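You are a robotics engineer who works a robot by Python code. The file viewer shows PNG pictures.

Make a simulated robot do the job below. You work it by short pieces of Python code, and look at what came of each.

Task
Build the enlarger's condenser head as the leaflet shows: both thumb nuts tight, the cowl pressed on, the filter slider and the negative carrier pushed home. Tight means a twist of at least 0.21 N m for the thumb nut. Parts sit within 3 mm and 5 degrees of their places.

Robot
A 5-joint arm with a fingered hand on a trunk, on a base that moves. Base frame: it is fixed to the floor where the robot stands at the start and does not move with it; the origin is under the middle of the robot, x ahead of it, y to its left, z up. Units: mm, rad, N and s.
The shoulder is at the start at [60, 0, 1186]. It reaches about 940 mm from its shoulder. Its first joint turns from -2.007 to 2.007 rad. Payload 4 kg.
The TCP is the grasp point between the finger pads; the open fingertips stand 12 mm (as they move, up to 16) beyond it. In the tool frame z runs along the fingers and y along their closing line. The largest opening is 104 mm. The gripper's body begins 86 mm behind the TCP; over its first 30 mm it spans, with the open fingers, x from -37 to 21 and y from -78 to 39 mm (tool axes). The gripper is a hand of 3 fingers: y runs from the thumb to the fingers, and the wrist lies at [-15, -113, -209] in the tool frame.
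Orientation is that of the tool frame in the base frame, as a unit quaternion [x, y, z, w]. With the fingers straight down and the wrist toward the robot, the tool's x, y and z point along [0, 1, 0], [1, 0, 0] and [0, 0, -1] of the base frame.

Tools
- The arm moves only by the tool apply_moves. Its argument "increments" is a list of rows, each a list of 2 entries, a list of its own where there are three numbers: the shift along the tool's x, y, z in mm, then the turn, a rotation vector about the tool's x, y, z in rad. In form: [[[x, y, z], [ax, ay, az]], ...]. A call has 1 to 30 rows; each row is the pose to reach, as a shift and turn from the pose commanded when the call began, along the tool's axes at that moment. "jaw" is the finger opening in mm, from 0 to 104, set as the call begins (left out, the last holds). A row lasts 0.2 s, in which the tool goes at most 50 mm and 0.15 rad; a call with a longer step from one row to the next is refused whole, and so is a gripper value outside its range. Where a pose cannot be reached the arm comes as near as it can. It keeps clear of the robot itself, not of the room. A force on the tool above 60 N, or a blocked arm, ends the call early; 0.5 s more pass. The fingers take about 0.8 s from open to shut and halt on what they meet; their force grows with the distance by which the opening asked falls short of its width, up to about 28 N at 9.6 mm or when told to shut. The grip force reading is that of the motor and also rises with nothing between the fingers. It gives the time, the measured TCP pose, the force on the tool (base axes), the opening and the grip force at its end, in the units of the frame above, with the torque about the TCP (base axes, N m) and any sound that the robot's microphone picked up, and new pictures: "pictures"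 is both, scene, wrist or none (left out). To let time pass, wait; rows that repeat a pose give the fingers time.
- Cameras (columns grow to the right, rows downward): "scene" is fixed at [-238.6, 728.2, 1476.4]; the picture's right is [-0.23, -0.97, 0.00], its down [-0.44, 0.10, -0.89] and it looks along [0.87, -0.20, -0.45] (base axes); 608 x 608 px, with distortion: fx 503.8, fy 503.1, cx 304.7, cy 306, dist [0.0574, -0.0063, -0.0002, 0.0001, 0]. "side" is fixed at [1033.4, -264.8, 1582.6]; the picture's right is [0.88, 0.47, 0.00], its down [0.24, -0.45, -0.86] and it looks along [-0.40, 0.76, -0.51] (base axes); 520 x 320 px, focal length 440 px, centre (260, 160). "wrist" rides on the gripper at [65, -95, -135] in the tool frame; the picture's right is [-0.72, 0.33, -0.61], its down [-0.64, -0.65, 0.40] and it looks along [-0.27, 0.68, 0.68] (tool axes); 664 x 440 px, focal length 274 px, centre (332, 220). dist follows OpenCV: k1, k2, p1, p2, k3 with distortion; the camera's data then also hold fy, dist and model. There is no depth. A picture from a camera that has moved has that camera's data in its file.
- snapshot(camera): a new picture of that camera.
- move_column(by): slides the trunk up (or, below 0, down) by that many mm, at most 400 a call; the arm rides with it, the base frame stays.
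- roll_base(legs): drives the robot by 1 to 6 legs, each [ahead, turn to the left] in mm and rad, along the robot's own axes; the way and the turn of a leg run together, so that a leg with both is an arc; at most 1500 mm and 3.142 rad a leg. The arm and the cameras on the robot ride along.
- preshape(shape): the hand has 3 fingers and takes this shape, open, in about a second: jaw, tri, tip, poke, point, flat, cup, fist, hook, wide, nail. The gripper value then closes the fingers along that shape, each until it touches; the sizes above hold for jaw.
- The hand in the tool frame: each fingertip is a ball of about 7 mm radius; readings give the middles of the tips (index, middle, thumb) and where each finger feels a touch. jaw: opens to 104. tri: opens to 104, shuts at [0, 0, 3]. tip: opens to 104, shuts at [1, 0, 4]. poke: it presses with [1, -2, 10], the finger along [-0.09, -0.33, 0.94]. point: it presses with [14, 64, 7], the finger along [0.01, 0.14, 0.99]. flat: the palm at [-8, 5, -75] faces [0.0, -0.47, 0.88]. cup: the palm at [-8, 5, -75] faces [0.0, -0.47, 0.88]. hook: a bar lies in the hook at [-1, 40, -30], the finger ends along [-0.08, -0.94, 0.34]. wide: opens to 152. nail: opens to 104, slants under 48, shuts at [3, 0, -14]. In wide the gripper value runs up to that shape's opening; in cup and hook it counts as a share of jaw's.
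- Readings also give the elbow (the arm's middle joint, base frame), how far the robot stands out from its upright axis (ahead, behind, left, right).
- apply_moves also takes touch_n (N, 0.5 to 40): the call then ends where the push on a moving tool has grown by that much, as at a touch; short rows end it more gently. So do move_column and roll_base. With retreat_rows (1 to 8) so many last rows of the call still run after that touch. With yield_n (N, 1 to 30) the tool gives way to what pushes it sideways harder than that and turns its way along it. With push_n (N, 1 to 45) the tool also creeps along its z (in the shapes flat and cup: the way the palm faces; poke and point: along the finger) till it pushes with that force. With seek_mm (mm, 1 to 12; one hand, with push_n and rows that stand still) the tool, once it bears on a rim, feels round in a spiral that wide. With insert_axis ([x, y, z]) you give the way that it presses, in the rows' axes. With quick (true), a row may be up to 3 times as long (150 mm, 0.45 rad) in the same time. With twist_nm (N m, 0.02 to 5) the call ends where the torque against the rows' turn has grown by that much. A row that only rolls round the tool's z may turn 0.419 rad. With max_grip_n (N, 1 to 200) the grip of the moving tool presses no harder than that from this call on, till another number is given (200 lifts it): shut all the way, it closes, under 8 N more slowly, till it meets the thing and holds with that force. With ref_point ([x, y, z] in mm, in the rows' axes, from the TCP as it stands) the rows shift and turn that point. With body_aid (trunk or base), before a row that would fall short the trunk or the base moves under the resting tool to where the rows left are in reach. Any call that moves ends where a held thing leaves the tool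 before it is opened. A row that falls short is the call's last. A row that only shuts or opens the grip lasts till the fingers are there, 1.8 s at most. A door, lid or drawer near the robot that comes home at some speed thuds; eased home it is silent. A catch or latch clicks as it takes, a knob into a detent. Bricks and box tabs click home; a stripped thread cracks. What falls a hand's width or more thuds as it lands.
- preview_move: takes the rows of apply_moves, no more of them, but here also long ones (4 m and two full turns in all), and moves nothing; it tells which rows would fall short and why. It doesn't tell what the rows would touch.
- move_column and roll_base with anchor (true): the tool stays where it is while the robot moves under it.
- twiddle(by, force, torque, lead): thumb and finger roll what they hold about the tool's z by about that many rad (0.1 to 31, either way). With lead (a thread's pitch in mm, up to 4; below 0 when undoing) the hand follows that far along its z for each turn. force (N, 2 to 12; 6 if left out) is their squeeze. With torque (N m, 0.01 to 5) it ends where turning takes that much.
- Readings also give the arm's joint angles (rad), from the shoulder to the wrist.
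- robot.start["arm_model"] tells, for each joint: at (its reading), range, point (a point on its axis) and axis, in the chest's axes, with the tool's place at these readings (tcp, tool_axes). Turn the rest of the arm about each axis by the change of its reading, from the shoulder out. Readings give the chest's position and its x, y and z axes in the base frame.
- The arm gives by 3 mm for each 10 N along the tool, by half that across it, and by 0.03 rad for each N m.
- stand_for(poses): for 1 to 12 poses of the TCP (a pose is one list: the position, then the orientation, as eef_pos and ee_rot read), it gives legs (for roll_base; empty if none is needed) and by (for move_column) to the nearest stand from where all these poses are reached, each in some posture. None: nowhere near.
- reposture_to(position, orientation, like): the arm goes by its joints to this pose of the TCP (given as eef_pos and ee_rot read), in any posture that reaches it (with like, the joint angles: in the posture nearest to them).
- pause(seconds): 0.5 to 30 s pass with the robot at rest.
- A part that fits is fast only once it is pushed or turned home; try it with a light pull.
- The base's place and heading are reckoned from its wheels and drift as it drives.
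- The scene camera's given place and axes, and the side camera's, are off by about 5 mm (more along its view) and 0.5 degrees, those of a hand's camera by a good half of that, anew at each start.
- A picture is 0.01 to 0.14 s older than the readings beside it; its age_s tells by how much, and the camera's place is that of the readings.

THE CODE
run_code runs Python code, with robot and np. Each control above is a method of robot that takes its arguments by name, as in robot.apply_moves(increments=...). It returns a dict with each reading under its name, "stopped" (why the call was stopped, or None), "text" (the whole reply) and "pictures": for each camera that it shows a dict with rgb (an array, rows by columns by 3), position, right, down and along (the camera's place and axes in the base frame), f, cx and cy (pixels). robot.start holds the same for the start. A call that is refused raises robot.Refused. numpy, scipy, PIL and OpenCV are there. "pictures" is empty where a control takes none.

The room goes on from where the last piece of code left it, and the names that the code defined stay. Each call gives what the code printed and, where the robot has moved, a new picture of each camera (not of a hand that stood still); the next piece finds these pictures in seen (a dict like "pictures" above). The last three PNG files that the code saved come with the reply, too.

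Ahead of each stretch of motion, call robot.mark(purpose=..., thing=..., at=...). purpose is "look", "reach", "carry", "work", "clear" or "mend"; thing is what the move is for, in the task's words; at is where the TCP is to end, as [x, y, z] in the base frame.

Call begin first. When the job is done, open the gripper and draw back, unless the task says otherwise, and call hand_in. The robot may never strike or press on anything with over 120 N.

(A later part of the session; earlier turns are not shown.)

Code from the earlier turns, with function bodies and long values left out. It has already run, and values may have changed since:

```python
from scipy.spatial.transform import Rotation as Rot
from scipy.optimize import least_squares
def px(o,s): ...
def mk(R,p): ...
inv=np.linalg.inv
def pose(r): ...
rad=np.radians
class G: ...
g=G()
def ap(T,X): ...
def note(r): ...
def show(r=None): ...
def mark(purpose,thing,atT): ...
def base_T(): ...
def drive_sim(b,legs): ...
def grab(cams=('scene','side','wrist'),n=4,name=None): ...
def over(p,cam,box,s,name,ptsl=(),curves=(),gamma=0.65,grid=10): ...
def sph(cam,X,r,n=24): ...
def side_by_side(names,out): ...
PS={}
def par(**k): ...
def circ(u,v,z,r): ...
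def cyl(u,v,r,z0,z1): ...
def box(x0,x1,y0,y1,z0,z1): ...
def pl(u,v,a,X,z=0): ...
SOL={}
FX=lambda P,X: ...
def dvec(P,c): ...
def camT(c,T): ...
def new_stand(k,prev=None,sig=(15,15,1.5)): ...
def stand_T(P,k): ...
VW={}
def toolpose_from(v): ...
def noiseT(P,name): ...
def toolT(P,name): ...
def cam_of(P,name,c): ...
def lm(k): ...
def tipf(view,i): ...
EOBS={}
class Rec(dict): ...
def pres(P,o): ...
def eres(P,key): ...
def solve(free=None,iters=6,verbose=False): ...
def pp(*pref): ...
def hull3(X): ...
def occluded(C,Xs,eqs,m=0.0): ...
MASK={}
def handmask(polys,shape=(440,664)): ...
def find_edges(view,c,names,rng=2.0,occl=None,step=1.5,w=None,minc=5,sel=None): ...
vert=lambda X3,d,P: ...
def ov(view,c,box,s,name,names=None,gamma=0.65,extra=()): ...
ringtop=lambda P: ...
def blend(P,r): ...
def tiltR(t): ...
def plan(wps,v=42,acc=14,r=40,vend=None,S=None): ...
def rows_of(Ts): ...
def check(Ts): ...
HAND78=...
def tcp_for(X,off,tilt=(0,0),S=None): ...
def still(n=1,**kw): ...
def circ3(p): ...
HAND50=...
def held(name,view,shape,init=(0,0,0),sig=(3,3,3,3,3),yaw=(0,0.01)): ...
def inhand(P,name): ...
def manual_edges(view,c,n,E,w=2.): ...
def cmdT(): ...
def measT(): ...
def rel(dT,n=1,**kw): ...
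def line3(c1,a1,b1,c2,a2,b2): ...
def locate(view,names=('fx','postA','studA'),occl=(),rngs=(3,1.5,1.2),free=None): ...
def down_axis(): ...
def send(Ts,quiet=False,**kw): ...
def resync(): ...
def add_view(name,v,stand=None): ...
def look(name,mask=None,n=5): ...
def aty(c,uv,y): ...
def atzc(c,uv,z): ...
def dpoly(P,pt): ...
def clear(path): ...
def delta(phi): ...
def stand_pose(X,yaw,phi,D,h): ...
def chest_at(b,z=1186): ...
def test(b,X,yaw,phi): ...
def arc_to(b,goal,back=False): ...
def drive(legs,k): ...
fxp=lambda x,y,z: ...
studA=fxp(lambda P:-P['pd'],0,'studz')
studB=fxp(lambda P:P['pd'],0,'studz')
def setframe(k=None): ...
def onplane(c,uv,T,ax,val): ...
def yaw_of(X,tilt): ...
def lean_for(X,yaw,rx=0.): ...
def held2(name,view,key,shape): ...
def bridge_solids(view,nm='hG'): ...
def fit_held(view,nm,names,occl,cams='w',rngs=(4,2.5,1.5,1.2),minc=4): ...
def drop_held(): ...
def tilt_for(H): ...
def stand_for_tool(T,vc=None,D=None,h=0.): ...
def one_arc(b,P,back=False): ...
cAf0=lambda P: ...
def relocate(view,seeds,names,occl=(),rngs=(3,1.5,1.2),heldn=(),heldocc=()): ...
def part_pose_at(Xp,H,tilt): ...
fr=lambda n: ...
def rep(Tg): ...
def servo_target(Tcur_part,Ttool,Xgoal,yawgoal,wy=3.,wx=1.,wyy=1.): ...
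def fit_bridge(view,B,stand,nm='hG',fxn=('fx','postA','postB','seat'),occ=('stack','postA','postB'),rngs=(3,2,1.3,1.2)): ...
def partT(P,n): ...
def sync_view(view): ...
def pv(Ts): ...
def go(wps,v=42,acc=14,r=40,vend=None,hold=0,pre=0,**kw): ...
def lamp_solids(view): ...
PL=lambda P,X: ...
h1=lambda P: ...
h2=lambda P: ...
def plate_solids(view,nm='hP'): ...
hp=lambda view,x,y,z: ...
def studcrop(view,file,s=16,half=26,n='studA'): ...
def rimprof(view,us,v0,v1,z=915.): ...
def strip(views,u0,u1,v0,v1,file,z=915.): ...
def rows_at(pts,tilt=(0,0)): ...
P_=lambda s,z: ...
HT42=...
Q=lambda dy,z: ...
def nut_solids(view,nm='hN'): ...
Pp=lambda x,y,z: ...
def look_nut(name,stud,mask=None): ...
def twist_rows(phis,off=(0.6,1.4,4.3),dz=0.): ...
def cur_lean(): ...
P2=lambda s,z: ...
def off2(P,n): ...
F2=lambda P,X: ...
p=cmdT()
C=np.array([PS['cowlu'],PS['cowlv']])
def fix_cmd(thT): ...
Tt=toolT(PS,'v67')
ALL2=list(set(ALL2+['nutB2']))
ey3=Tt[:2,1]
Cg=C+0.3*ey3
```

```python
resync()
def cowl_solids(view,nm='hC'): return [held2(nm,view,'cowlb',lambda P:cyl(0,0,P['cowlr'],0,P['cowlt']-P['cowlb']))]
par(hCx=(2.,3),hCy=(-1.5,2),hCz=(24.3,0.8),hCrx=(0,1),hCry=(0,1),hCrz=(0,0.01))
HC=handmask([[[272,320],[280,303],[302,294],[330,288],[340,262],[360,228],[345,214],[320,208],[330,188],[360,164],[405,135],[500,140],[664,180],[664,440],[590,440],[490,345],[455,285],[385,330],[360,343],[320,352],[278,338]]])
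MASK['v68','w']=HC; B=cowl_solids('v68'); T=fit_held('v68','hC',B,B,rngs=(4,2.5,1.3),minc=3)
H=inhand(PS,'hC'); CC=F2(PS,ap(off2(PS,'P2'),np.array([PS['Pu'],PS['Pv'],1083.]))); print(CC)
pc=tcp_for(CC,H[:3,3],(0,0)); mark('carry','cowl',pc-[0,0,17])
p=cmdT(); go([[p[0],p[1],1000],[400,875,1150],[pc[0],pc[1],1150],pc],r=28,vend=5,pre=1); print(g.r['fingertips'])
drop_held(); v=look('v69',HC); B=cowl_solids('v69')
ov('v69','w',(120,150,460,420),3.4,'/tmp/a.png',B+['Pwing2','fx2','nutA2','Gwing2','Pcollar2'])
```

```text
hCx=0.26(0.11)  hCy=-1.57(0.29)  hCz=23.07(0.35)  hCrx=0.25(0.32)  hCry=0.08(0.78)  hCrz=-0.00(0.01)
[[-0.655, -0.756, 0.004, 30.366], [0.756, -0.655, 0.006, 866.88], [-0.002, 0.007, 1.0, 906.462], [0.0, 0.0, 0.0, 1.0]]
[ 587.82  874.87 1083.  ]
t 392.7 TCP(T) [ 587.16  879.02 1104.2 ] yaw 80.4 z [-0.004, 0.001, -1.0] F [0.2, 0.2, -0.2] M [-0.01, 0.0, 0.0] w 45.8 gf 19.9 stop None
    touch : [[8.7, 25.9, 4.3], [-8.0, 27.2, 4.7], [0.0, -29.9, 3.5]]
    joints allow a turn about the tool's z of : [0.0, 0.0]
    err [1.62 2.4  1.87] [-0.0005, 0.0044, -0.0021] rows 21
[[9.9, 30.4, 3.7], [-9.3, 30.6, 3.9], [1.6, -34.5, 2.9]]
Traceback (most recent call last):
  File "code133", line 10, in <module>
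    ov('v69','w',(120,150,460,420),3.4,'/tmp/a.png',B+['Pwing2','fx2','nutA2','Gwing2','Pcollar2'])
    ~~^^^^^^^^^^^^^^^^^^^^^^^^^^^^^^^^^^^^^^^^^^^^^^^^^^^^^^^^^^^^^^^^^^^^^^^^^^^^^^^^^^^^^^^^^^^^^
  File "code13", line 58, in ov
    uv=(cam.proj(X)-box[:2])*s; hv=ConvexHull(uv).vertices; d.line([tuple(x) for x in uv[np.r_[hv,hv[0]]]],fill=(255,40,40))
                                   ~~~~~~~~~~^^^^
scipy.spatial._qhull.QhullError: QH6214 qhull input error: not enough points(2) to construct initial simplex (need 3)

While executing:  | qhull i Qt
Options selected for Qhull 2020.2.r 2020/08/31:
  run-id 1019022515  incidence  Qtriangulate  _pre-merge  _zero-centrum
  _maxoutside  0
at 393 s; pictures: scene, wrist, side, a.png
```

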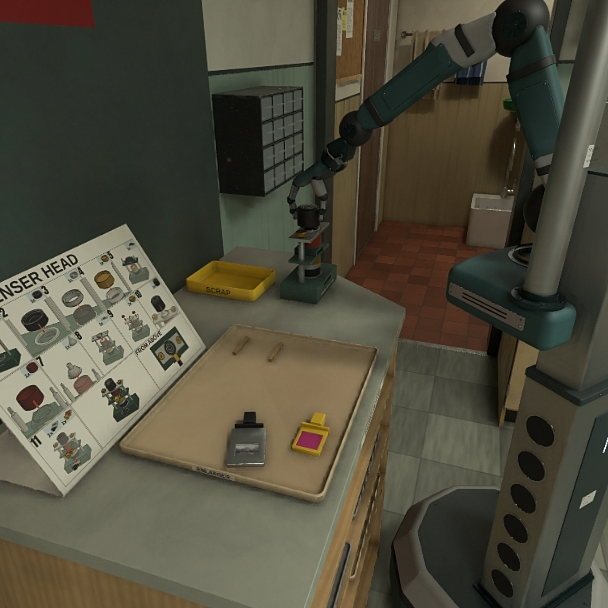

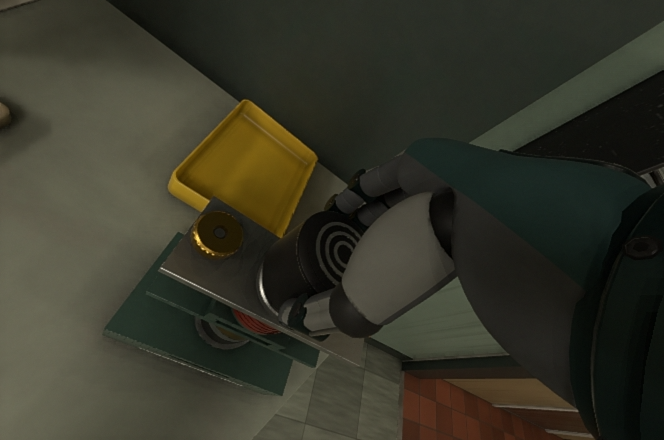

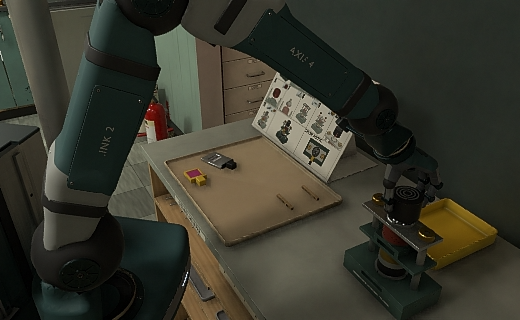

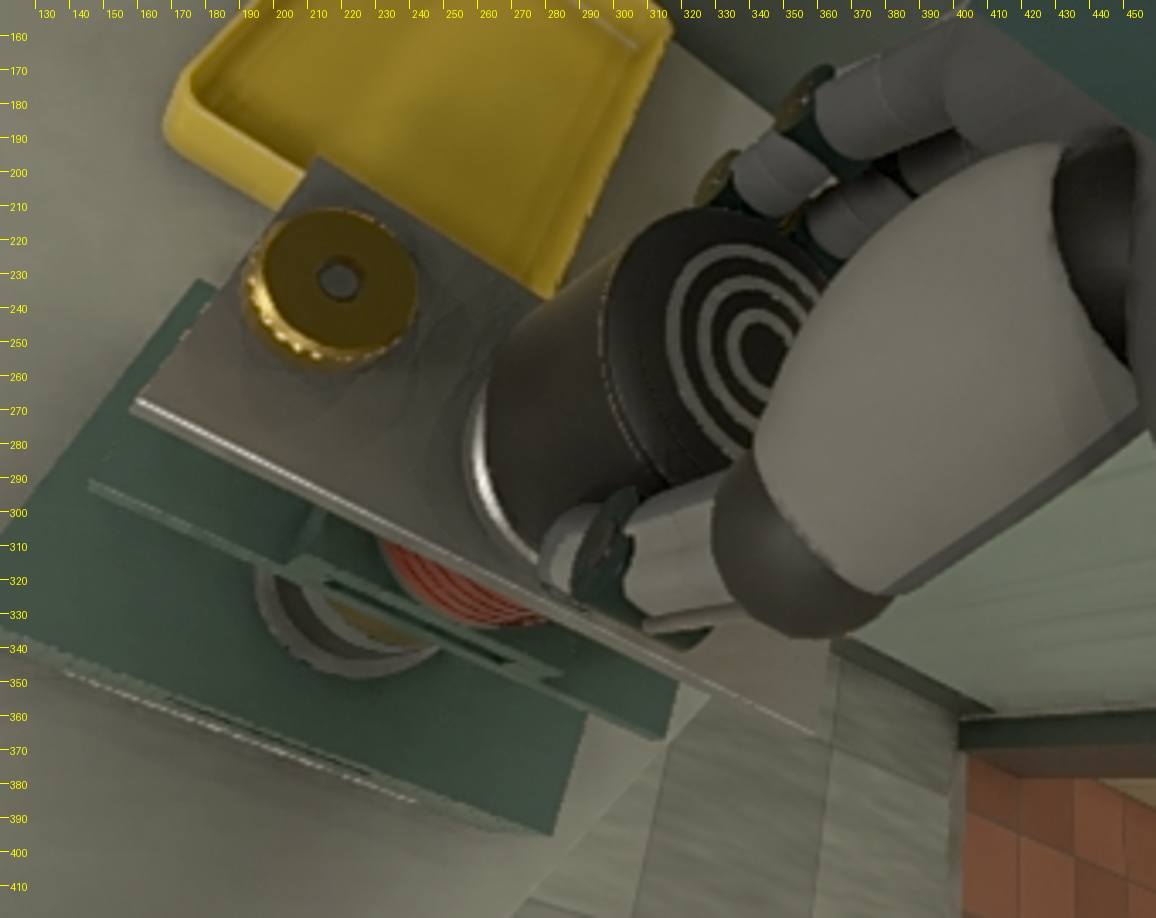

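```python
import linecache,re
Xcol=CC.copy()
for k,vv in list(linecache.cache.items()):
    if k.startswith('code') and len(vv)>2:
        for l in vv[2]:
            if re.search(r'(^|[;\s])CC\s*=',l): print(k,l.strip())
```

```text
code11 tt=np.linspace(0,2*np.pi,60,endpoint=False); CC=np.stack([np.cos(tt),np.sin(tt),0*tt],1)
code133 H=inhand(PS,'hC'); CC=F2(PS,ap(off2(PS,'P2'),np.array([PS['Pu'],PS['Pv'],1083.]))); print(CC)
at 393 s; pictures: none, as the robot has not moved
```

```python
tt=np.linspace(0,2*np.pi,60,endpoint=False); CC=np.stack([np.cos(tt),np.sin(tt),0*tt],1)
import dis,types
def gl(code):
    s={i.argval for i in dis.get_instructions(code) if i.opname=='LOAD_GLOBAL'}
    for c_ in code.co_consts:
        if isinstance(c_,types.CodeType): s|=gl(c_)
    return s
used=set()
for f_ in list(globals().values())+list(SOL.values()):
    if isinstance(f_,types.FunctionType) and f_.__code__.co_filename.startswith('code'): used|=gl(f_.__code__)
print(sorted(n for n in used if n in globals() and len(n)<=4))
pw_=px((120,150),3.4)
Pp2=lambda x,y,z:(lambda P:F2(P,ap(off2(P,'P2')@partT(P,'P'),[x,y,z])))
seeds=[(Pp2(-29,-75,6.3),pw_(318,154)),(Pp2(29,-75,6.3),pw_(133,398)),(Pp2(29,75,6.3),pw_(832,742)),(lambda P:F2(P,studA(P)*[1,1,0]+[0,0,1080.7]),pw_(341,278))]
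obs=[('v69','w',s[0],s[1],2.0) for s in seeds]; nn=[f'nv69_{i}' for i in range(3)]
sol=least_squares(lambda x_:np.r_[np.concatenate([pres({**PS,**dict(zip(nn,x_))},o) for o in obs]),x_/4],[0,0,0]); print(sol.x,np.round(sol.fun*2,1))
for n_,x_ in zip(nn,sol.x): PS[n_]=x_
SOL['brhA2']=lambda P:F2(P,circ(*studA(P)[:2],P['Pz']+6.3+14.9,4.25))
for rg in(2,1.5,1.2):
    find_edges('v69','w',['Pwing2','fx2','Gwing2','nutA2','brhA2'],rng=rg,minc=3,occl=ALL2+B)
    find_edges('v69','w',B,rng=rg,minc=3,occl=B)
    for c_ in 'sd': find_edges('v69',c_,B,rng=1.0,minc=4,occl=B)
    solve(iters=2,free=lambda n:n[:2] in('F2','P2','G2','hC') or n.startswith('nv69_'))
pp('F2','P2','G2','hC'); print([round(PS[f'nv69_{i}'],2) for i in range(6)])
T=toolT(PS,'v69')@inhand(PS,'hC'); Xcol=Pp2(0,0,12)(PS); print('cowl-collar',T[:3,3]-Xcol,T[:3,2])
ov('v69','w',(90,180,400,410),3.8,'/tmp/a.png',B+['Pwing2','fx2','nutA2','Gwing2','Pcollar2','brhA2'])
ov('v69','d',(365,170,450,255),10,'/tmp/b.png',B+['Pwing2'])
ov('v69','s',(280,190,340,250),14,'/tmp/c.png',B+['Pwing2'])
```

```text
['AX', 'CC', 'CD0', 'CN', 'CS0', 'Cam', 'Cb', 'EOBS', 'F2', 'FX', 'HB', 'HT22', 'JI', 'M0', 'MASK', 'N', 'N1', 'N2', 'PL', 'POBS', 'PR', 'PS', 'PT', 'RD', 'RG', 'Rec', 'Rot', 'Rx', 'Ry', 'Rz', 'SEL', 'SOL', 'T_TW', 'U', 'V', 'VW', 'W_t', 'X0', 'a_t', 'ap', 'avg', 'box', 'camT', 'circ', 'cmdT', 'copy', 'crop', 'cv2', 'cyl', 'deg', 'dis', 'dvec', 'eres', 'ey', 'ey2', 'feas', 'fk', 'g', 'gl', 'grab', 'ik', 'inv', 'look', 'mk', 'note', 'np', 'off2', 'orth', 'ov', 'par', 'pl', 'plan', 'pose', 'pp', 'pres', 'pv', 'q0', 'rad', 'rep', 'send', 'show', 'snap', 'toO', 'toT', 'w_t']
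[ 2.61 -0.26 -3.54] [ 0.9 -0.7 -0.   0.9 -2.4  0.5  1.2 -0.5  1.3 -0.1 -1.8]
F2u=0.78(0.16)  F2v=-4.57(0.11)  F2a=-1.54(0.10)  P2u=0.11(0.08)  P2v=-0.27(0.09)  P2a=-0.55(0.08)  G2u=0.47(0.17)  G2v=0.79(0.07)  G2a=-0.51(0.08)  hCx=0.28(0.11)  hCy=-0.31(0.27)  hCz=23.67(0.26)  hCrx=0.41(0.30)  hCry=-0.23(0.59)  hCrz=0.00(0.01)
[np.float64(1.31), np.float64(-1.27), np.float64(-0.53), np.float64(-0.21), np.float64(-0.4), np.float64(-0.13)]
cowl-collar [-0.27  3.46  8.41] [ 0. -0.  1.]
at 393 s; pictures: a.png, b.png, c.png
```

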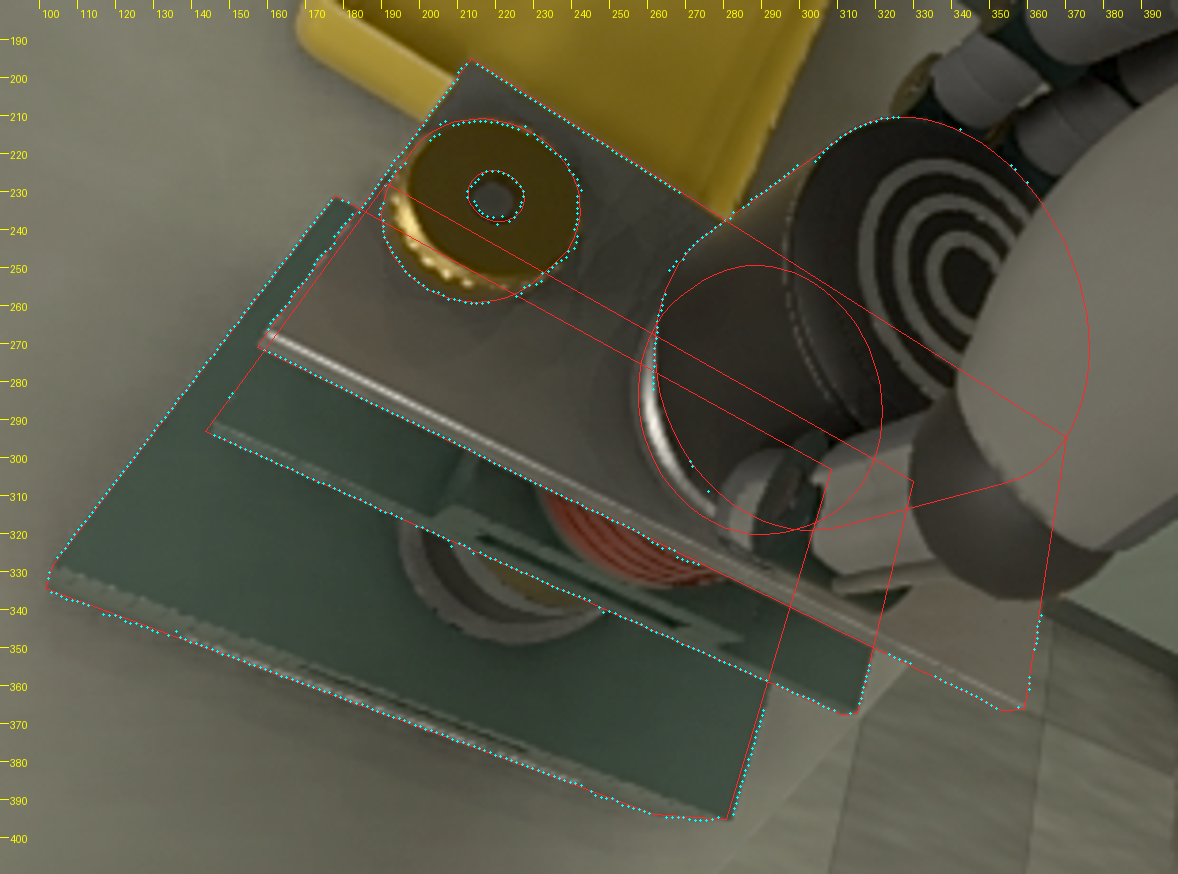

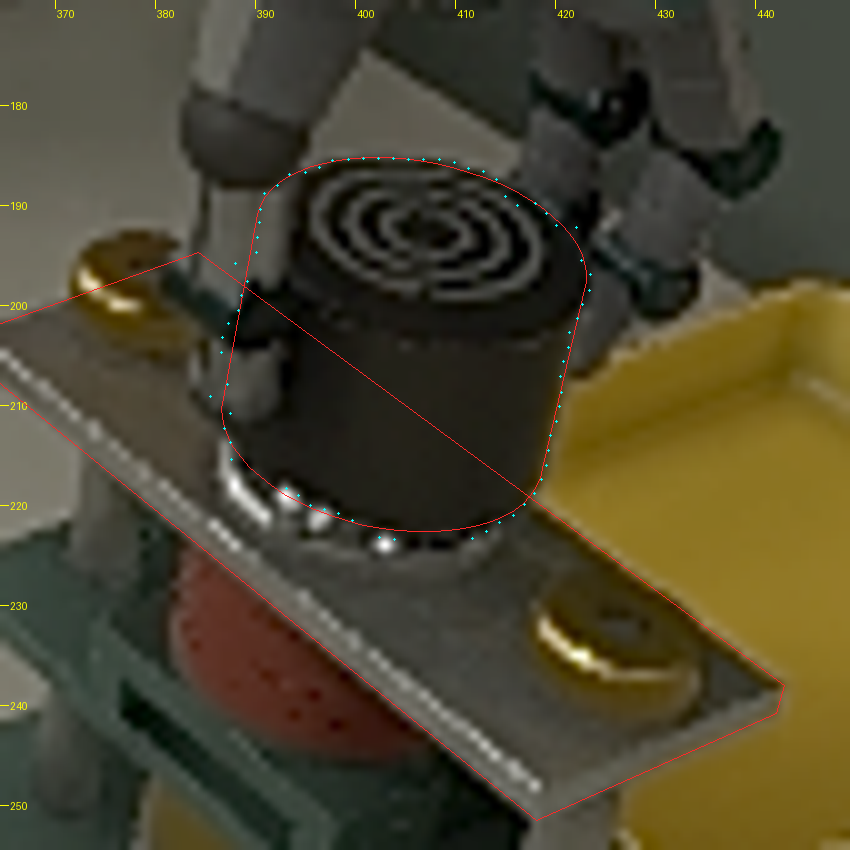

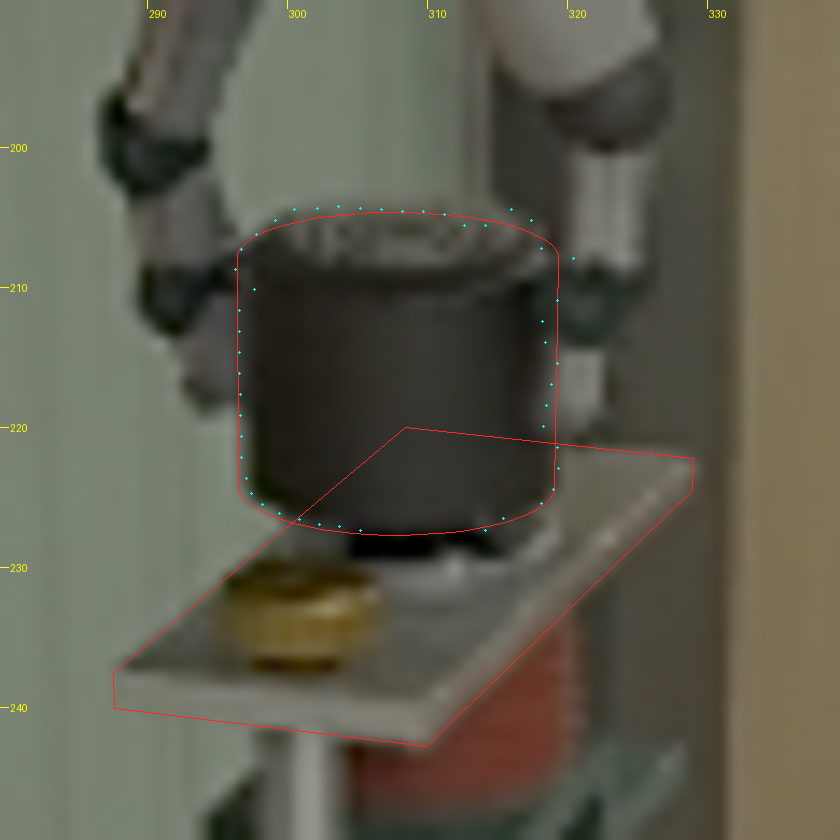

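```python
sync_view('v69'); c=np.array([0.27,-3.46,0])
r=rel([c*0.6+[0,0,-1.5],c+[0,0,-3.5],c+[0,0,-6],c+[0,0,-8],c+[0,0,-10],c+[0,0,-12],c+[0,0,-14],c+[0,0,-15.5]],touch_n=4)
def look_cowl(name):
    drop_held(); v=look(name,HC); B=cowl_solids(name)
    for i in range(6): PS[f'n{name}_{i}']=0.6*PS[f'nv69_{i}']
    for rg in(3,2,1.3,1.2):
        find_edges(name,'w',['Pwing2','fx2','Gwing2','nutA2','brhA2'],rng=rg,minc=3,occl=ALL2+B)
        find_edges(name,'w',B,rng=min(rg,2),minc=3,occl=B)
        if rg<2:
            for c_ in 'sd': find_edges(name,c_,B,rng=1.0,minc=4,occl=B)
        solve(iters=2,free=lambda n:n[:2]=='hC' or n.startswith(f'n{name}_'))
    pp('hC'); T=toolT(PS,name)@inhand(PS,'hC'); print('TCP',toolT(PS,name)[:3,3],'cowl-plate top',T[:3,3]-Pp2(0,0,6.3)(PS),np.round(T[:3,2],3).tolist())
    ov(name,'w',(170,170,400,380),4.6,'/tmp/a.png',B+['Pwing2','nutA2'])
    ov(name,'d',(365,170,450,255),10,'/tmp/b.png',[])
    ov(name,'s',(280,190,340,250),14,'/tmp/c.png',[]); return T
T=look_cowl('v70')
```

```text
t 394.8 TCP(T) [ 587.44  875.5  1091.7 ] yaw 80.4 z [-0.002, -0.0, -1.0] F [0.2, 0.2, -2.5] M [-0.01, 0.0, 0.03] w 45.7 gf 20.1 stop None
    touch : [[8.6, 26.4, 4.4], [-8.1, 27.2, 3.5], [0.5, -30.4, 3.4]]
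    joints allow a turn about the tool's z of : [0.0, 0.0]
    err [ 0.65  0.56 -3.56] [0.0007, 0.0019, -0.0036] rows 8
hCx=0.30(0.11)  hCy=-0.55(0.24)  hCz=23.71(0.24)  hCrx=0.44(0.29)  hCry=-0.01(0.57)  hCrz=-0.00(0.01)
TCP [ 588.08  874.93 1090.27] cowl-plate top [ 0.05 -0.14  0.7 ] [0.004, -0.0, 1.0]
at 395 s; pictures: scene, wrist, side, a.png, b.png, c.png
```

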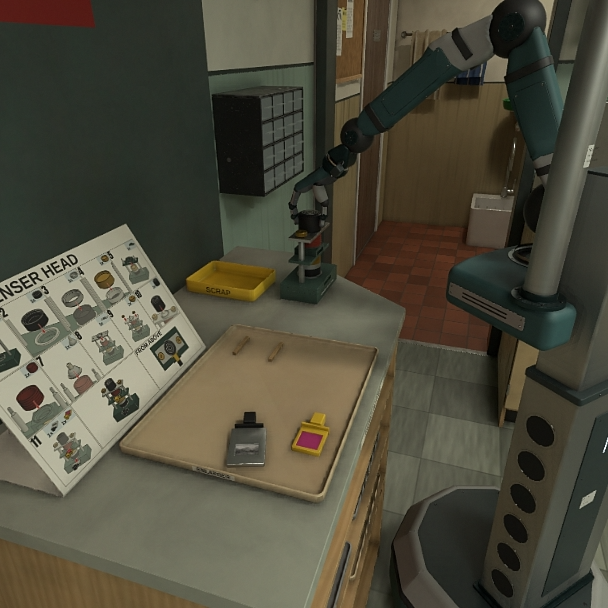

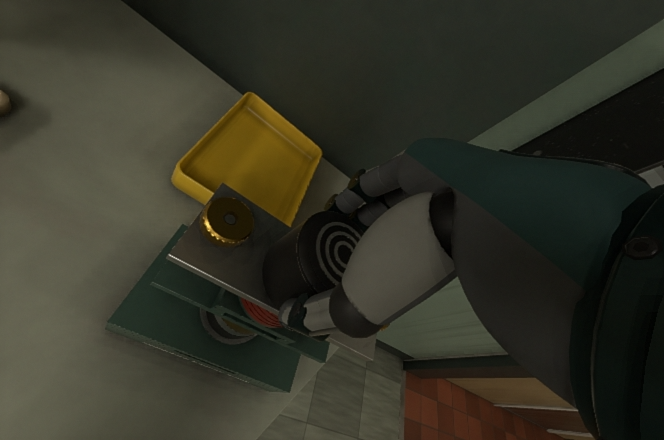

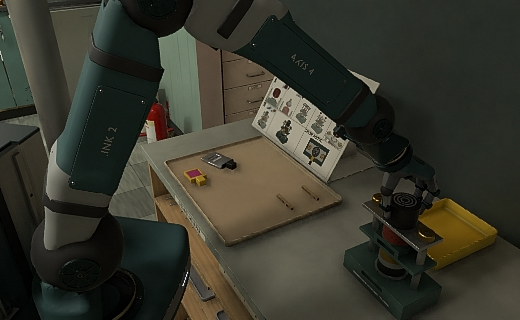

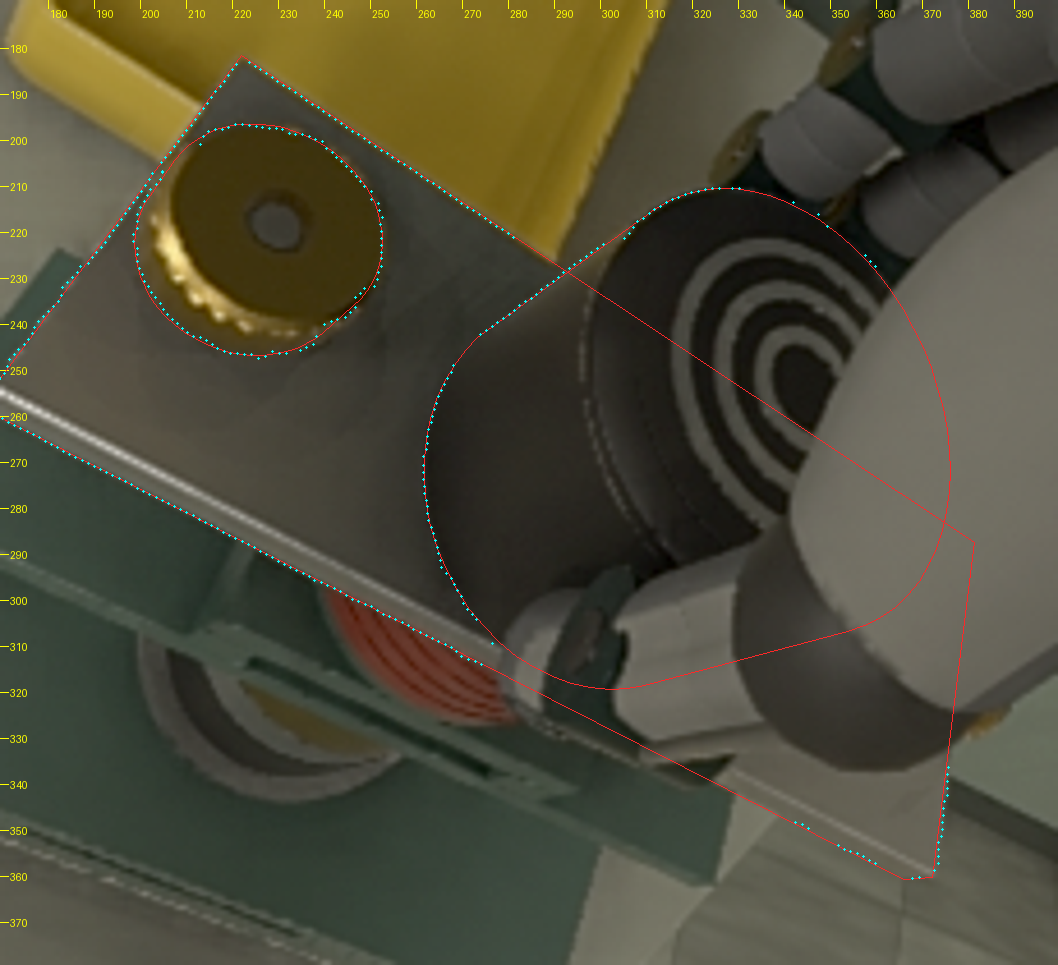

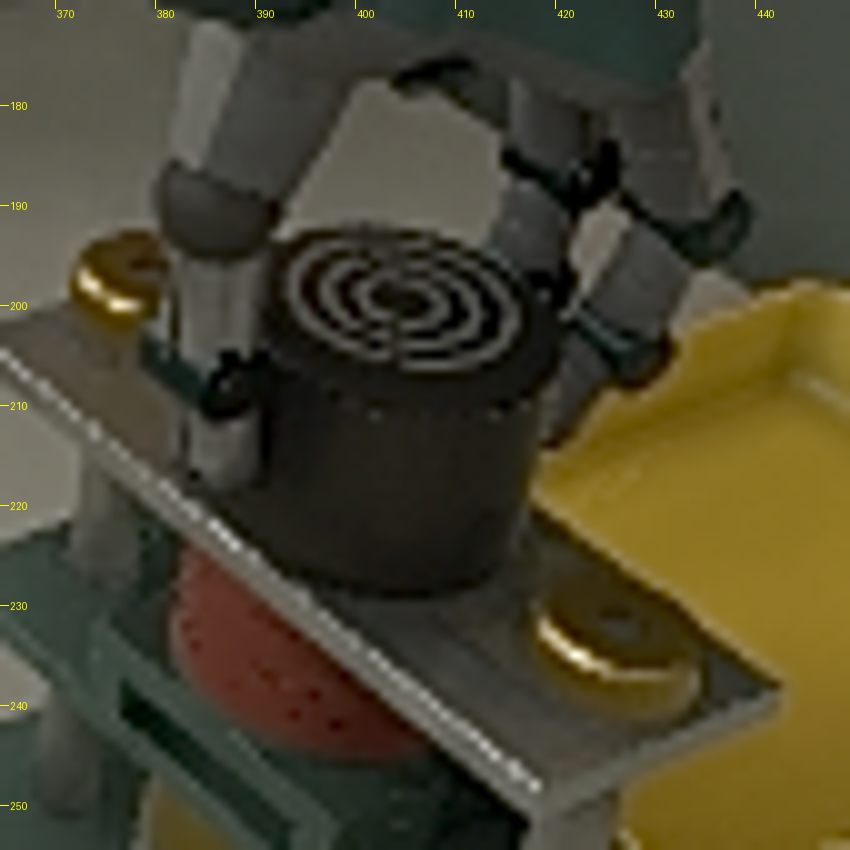

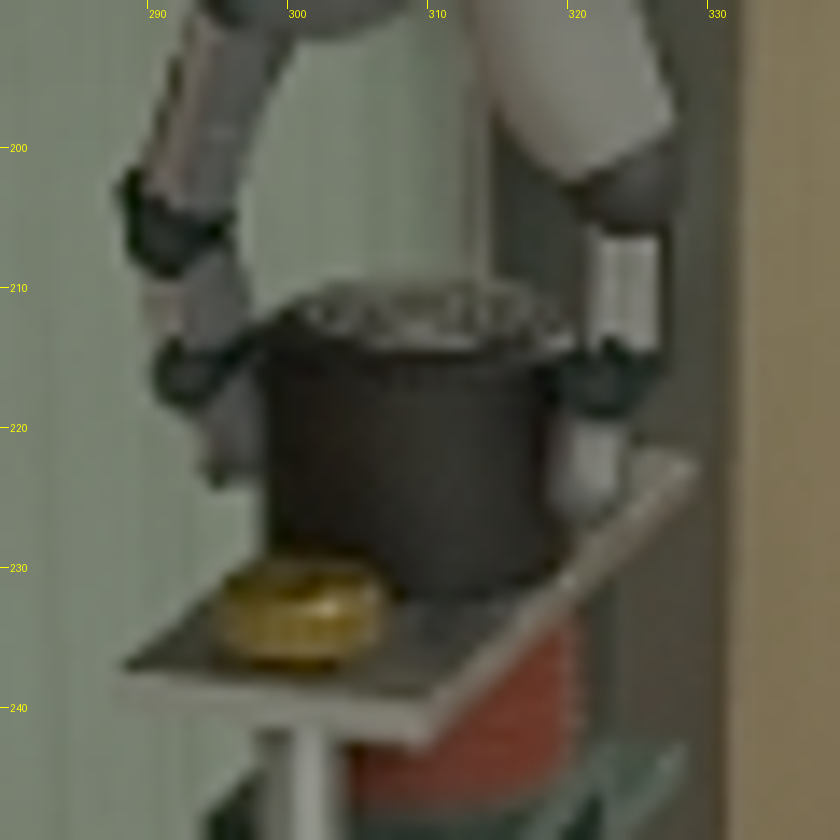

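```python
mark('work','cowl',cmdT()-[0,0,2]); resync()
r=still(9,push_n=18,insert_axis=down_axis(),max_grip_n=200); print(r['text'])
T=look_cowl('v71')
```

```text
t 396.7 TCP(T) [ 587.05  875.97 1089.  ] yaw 80.4 z [-0.001, 0.006, -1.0] F [-3.1, 0.6, 16.3] M [-0.02, 0.09, 0.03] w 44.9 gf 28.1 stop None
    mean force : [-2.4, 0.69, 14.51]
    touch : [[8.4, 25.9, 4.5], [-8.7, 26.0, 3.2], [-0.9, -30.3, 3.1]]
    joints allow a turn about the tool's z of : [0.0, 0.0]
    heard : snap
    err [0.46 0.4  2.7 ] [-0.0056, 0.002, -0.0036] rows 9
time_s: 396.7
eef_pos: [942.9, 469.4, 1089.0]
ee_rot: [0.336, 0.942, 0.003, 0.0]
ft_force: [-3.1, 0.6, 16.3]
mean force: [-2.4, 0.69, 14.51]
torque: [-0.02, 0.09, 0.03]
gripper_width: 44.9
grip_force: 28.1
shape: tri
fingertips: [[9.3, 28.7, 4.1], [-8.5, 30.0, 1.9], [0.2, -34.7, 3.1]]
touch: [[8.4, 25.9, 4.5], [-8.7, 26.0, 3.2], [-0.9, -30.3, 3.1]]
joint angles: [-0.56, 0.298, 0.0, 1.981, 0.0, 0.211, 0.003]
elbow: [694.6, 146.7, 1497.2]
joints allow a turn about the tool's z of: [0.0, 0.0]
trunk travel left (down, up): [-699.0, 291.0]
robot x, y, heading: [555.6, 17.5, 0.324]
stands out: [576.0, 286.0, 346.0, 326.0]
chest position: [554.1, 19.2, 1185.5]
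chest axes: [[0.947, 0.3212, 0.0013], [-0.3212, 0.947, 0.0003], [-0.0012, -0.0007, 1.0]]
heard: snap
hCx=-0.34(0.12)  hCy=-0.78(0.25)  hCz=22.61(0.24)  hCrx=0.43(0.30)  hCry=0.41(0.61)  hCrz=-0.00(0.01)
TCP [ 587.5   875.33 1088.19] cowl-plate top [ 0.1   0.08 -0.29] [0.004, -0.0, 1.0]
at 397 s; pictures: scene, wrist, side, a.png, b.png, c.png
```

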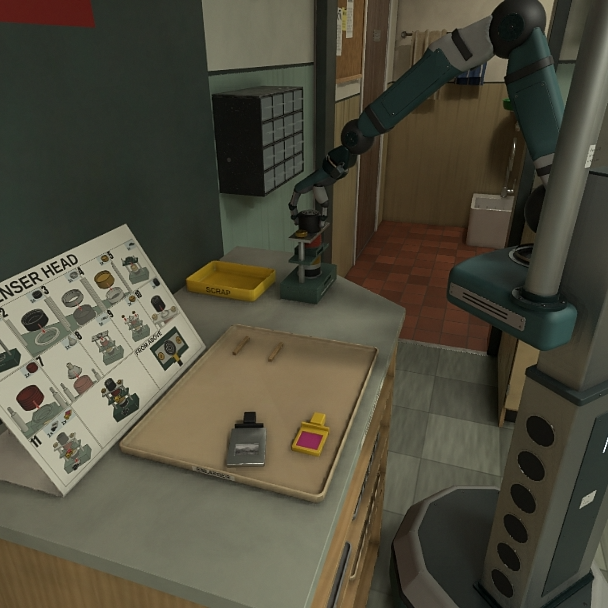

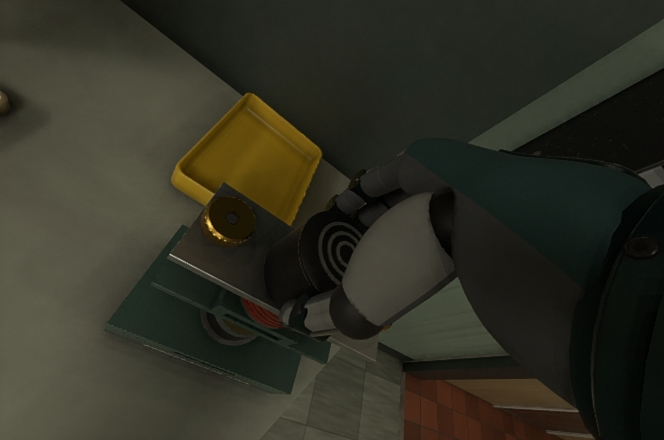

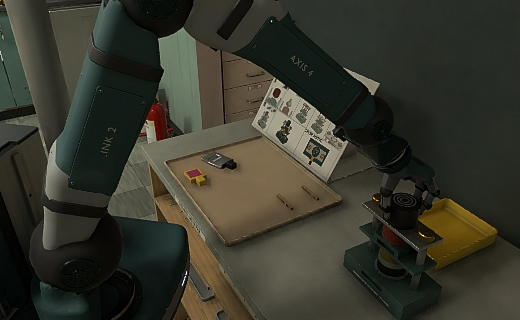

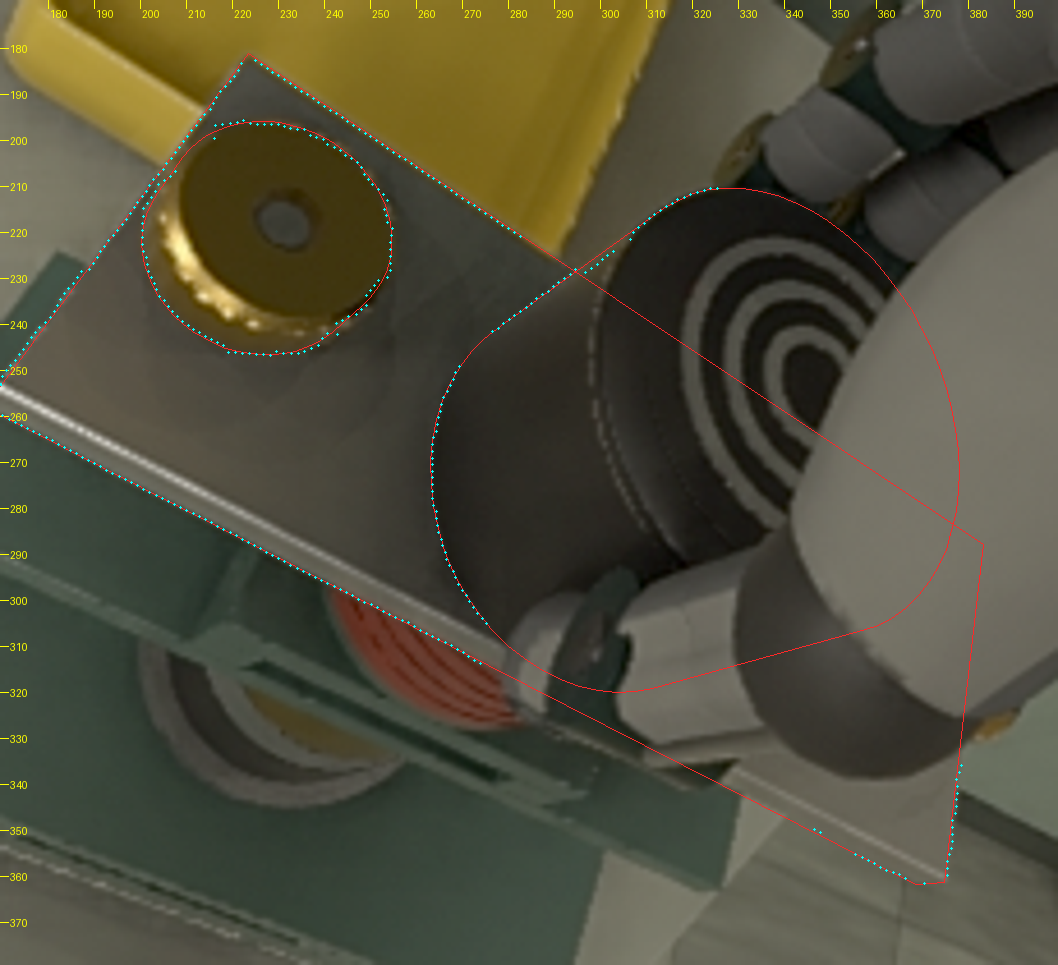

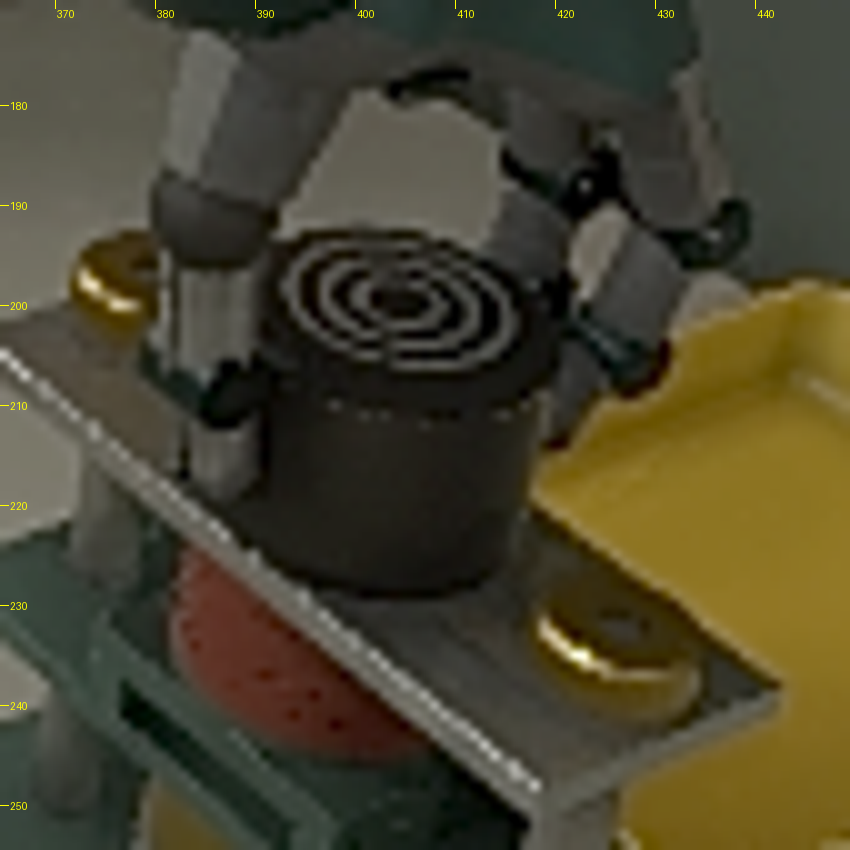

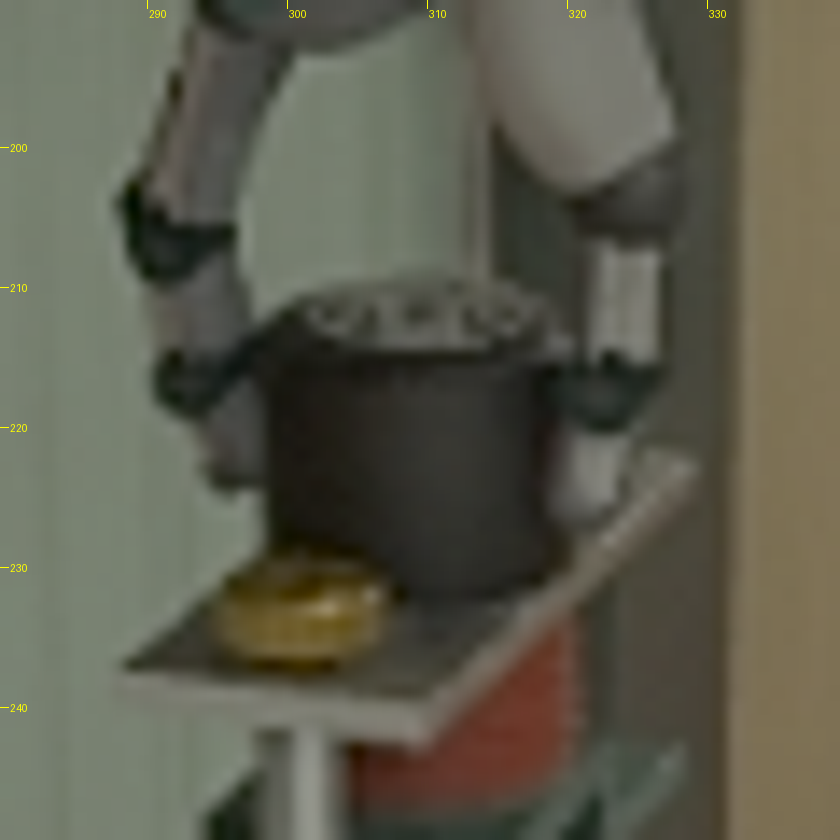

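```python
def views_of(X,maxd=420):
    res=[]
    for k in VW:
        cam=cam_of(PS,k,'w'); X=np.array(X,float); d=np.linalg.norm(X-cam.C)
        if (X-cam.C)@cam.R[2]<20 or d>maxd: continue
        uv=cam.proj(X[None])[0]
        if 0<uv[0]<664 and 0<uv[1]<440 and not HAND78[int(uv[1]),int(uv[0])]: res.append((round(d),k,np.round(uv).tolist(),np.round((X-cam.C)/d,2).tolist()))
    return sorted(res)
for X in ([15,797,912],[52,687,912]):
    for x_ in views_of(X,340): print(x_)
    print()
ov('v68','w',(0,100,250,345),4,'/tmp/a.png',[],gamma=0.55)
ov('v47','w',(230,35,390,145),7,'/tmp/b.png',[],gamma=0.6)
```

```text
(157, 'v68', [186.0, 274.0], [-0.21, 0.25, -0.94])
(203, 'v67', [155.0, 295.0], [-0.17, 0.17, -0.97])
(228, 'v3', [309.0, 157.0], [-0.38, 0.68, -0.62])
(254, 'v2', [283.0, 183.0], [-0.34, 0.61, -0.72])
(272, 'v29', [438.0, 327.0], [0.12, 0.8, -0.59])
(272, 'v30', [433.0, 324.0], [0.12, 0.79, -0.6])
(272, 'v31', [431.0, 325.0], [0.12, 0.79, -0.6])
(273, 'v28', [437.0, 328.0], [0.12, 0.8, -0.59])
(286, 'v27', [406.0, 349.0], [0.1, 0.78, -0.62])
(288, 'v32', [411.0, 331.0], [0.11, 0.75, -0.65])
(291, 'v26', [393.0, 353.0], [0.11, 0.75, -0.65])
(335, 'v50', [364.0, 107.0], [-0.57, 0.71, -0.41])
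(336, 'v49', [359.0, 109.0], [-0.56, 0.71, -0.43])

(157, 'v3', [178.0, 227.0], [-0.32, 0.29, -0.9])
(194, 'v2', [160.0, 255.0], [-0.25, 0.23, -0.94])
(243, 'v50', [290.0, 111.0], [-0.63, 0.53, -0.57])
(245, 'v49', [284.0, 113.0], [-0.62, 0.52, -0.59])
(255, 'v48', [289.0, 112.0], [-0.62, 0.53, -0.57])
(258, 'v15', [309.0, 89.0], [-0.87, -0.01, -0.49])
(258, 'v47', [291.0, 111.0], [-0.63, 0.53, -0.57])
(269, 'v46', [281.0, 121.0], [-0.61, 0.51, -0.6])
(280, 'v14', [281.0, 114.0], [-0.8, -0.01, -0.6])
(288, 'v24', [83.0, 24.0], [-0.69, 0.34, -0.65])
(333, 'v45', [249.0, 201.0], [-0.42, 0.42, -0.8])
at 397 s; pictures: a.png, b.png
```

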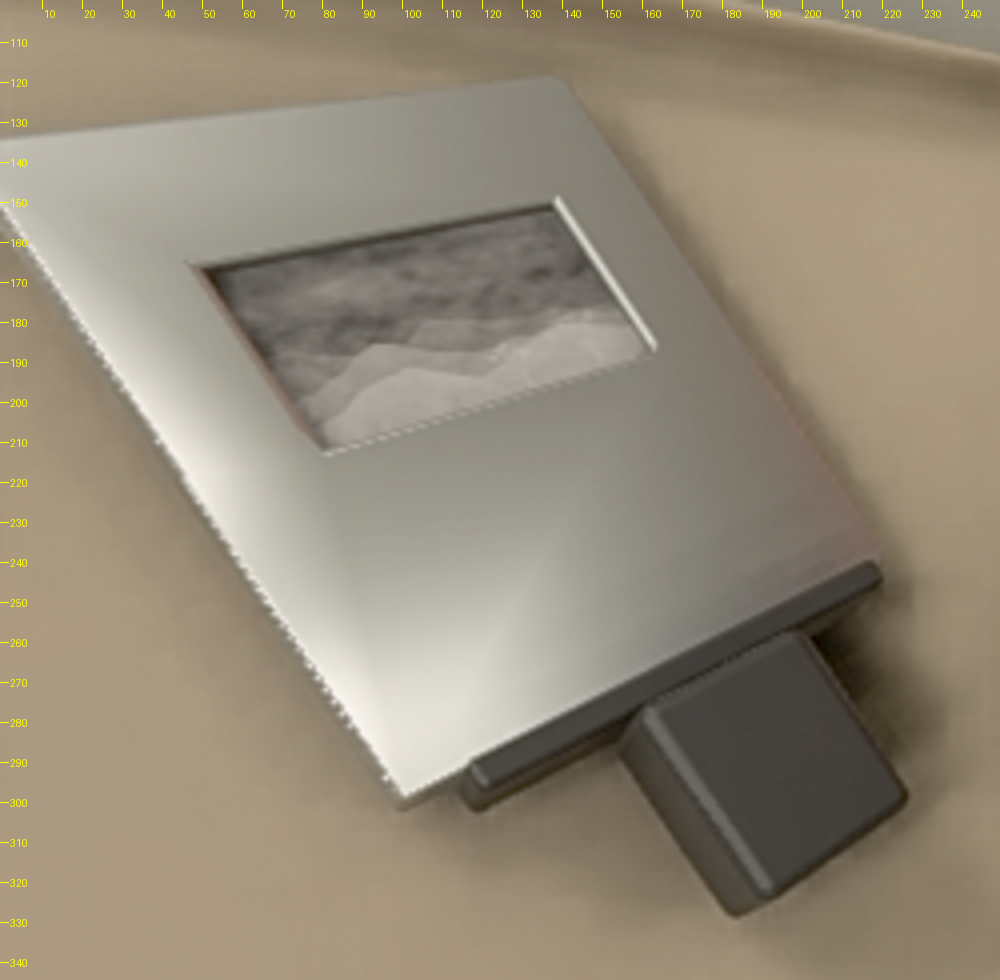

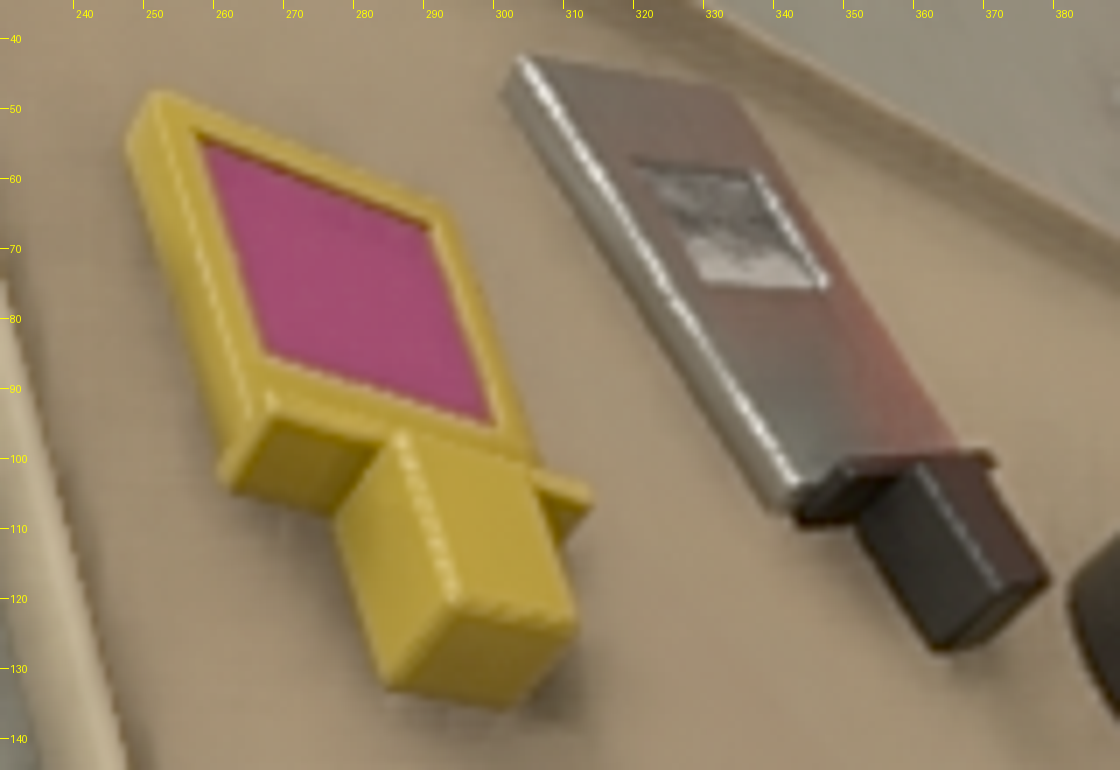

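```python
cam=cam_of(PS,'v68','w'); q_=px((0,100),4)
for nm_,(xy,z_) in dict(body=((403,797),911),flL=((480,770),917),flR=((875,565),917),hL=((768,893),919),hR=((905,795),919),hiL=((648,712),919),far=((560,80),911)).items(): print(nm_,onplane(cam,q_(*xy),np.eye(4),2,z_))
cam=cam_of(PS,'v47','w'); q_=px((230,35),7)
for nm_,(xy,z_) in dict(farL=((160,92),914),farR=((445,205),914),flL=((270,400),918),flR=((592,500),918),hL=((455,602),920),hR=((575,615),920),hB=((385,688),905)).items(): print(nm_,onplane(cam,q_(*xy),np.eye(4),2,z_))
```

```text
body [ 18.6  763.94 911.  ]
flL [ 18.65 769.92 917.  ]
flR [  1.81 814.43 917.  ]
hL [ 39.4  793.41 919.  ]
hR [ 32.88 810.57 919.  ]
hiL [ 16.38 785.12 919.  ]
far [-77.6  789.76 911.  ]
farL [ -7.4 664.8 914. ]
farR [ -8.27 707.41 914.  ]
flL [ 44.69 664.28 918.  ]
flR [ 44.88 711.52 918.  ]
hL [ 70.57 680.47 920.  ]
hR [ 67.88 699.11 920.  ]
hB [ 71.67 679.23 905.  ]
at 397 s; pictures: none, as the robot has not moved
```

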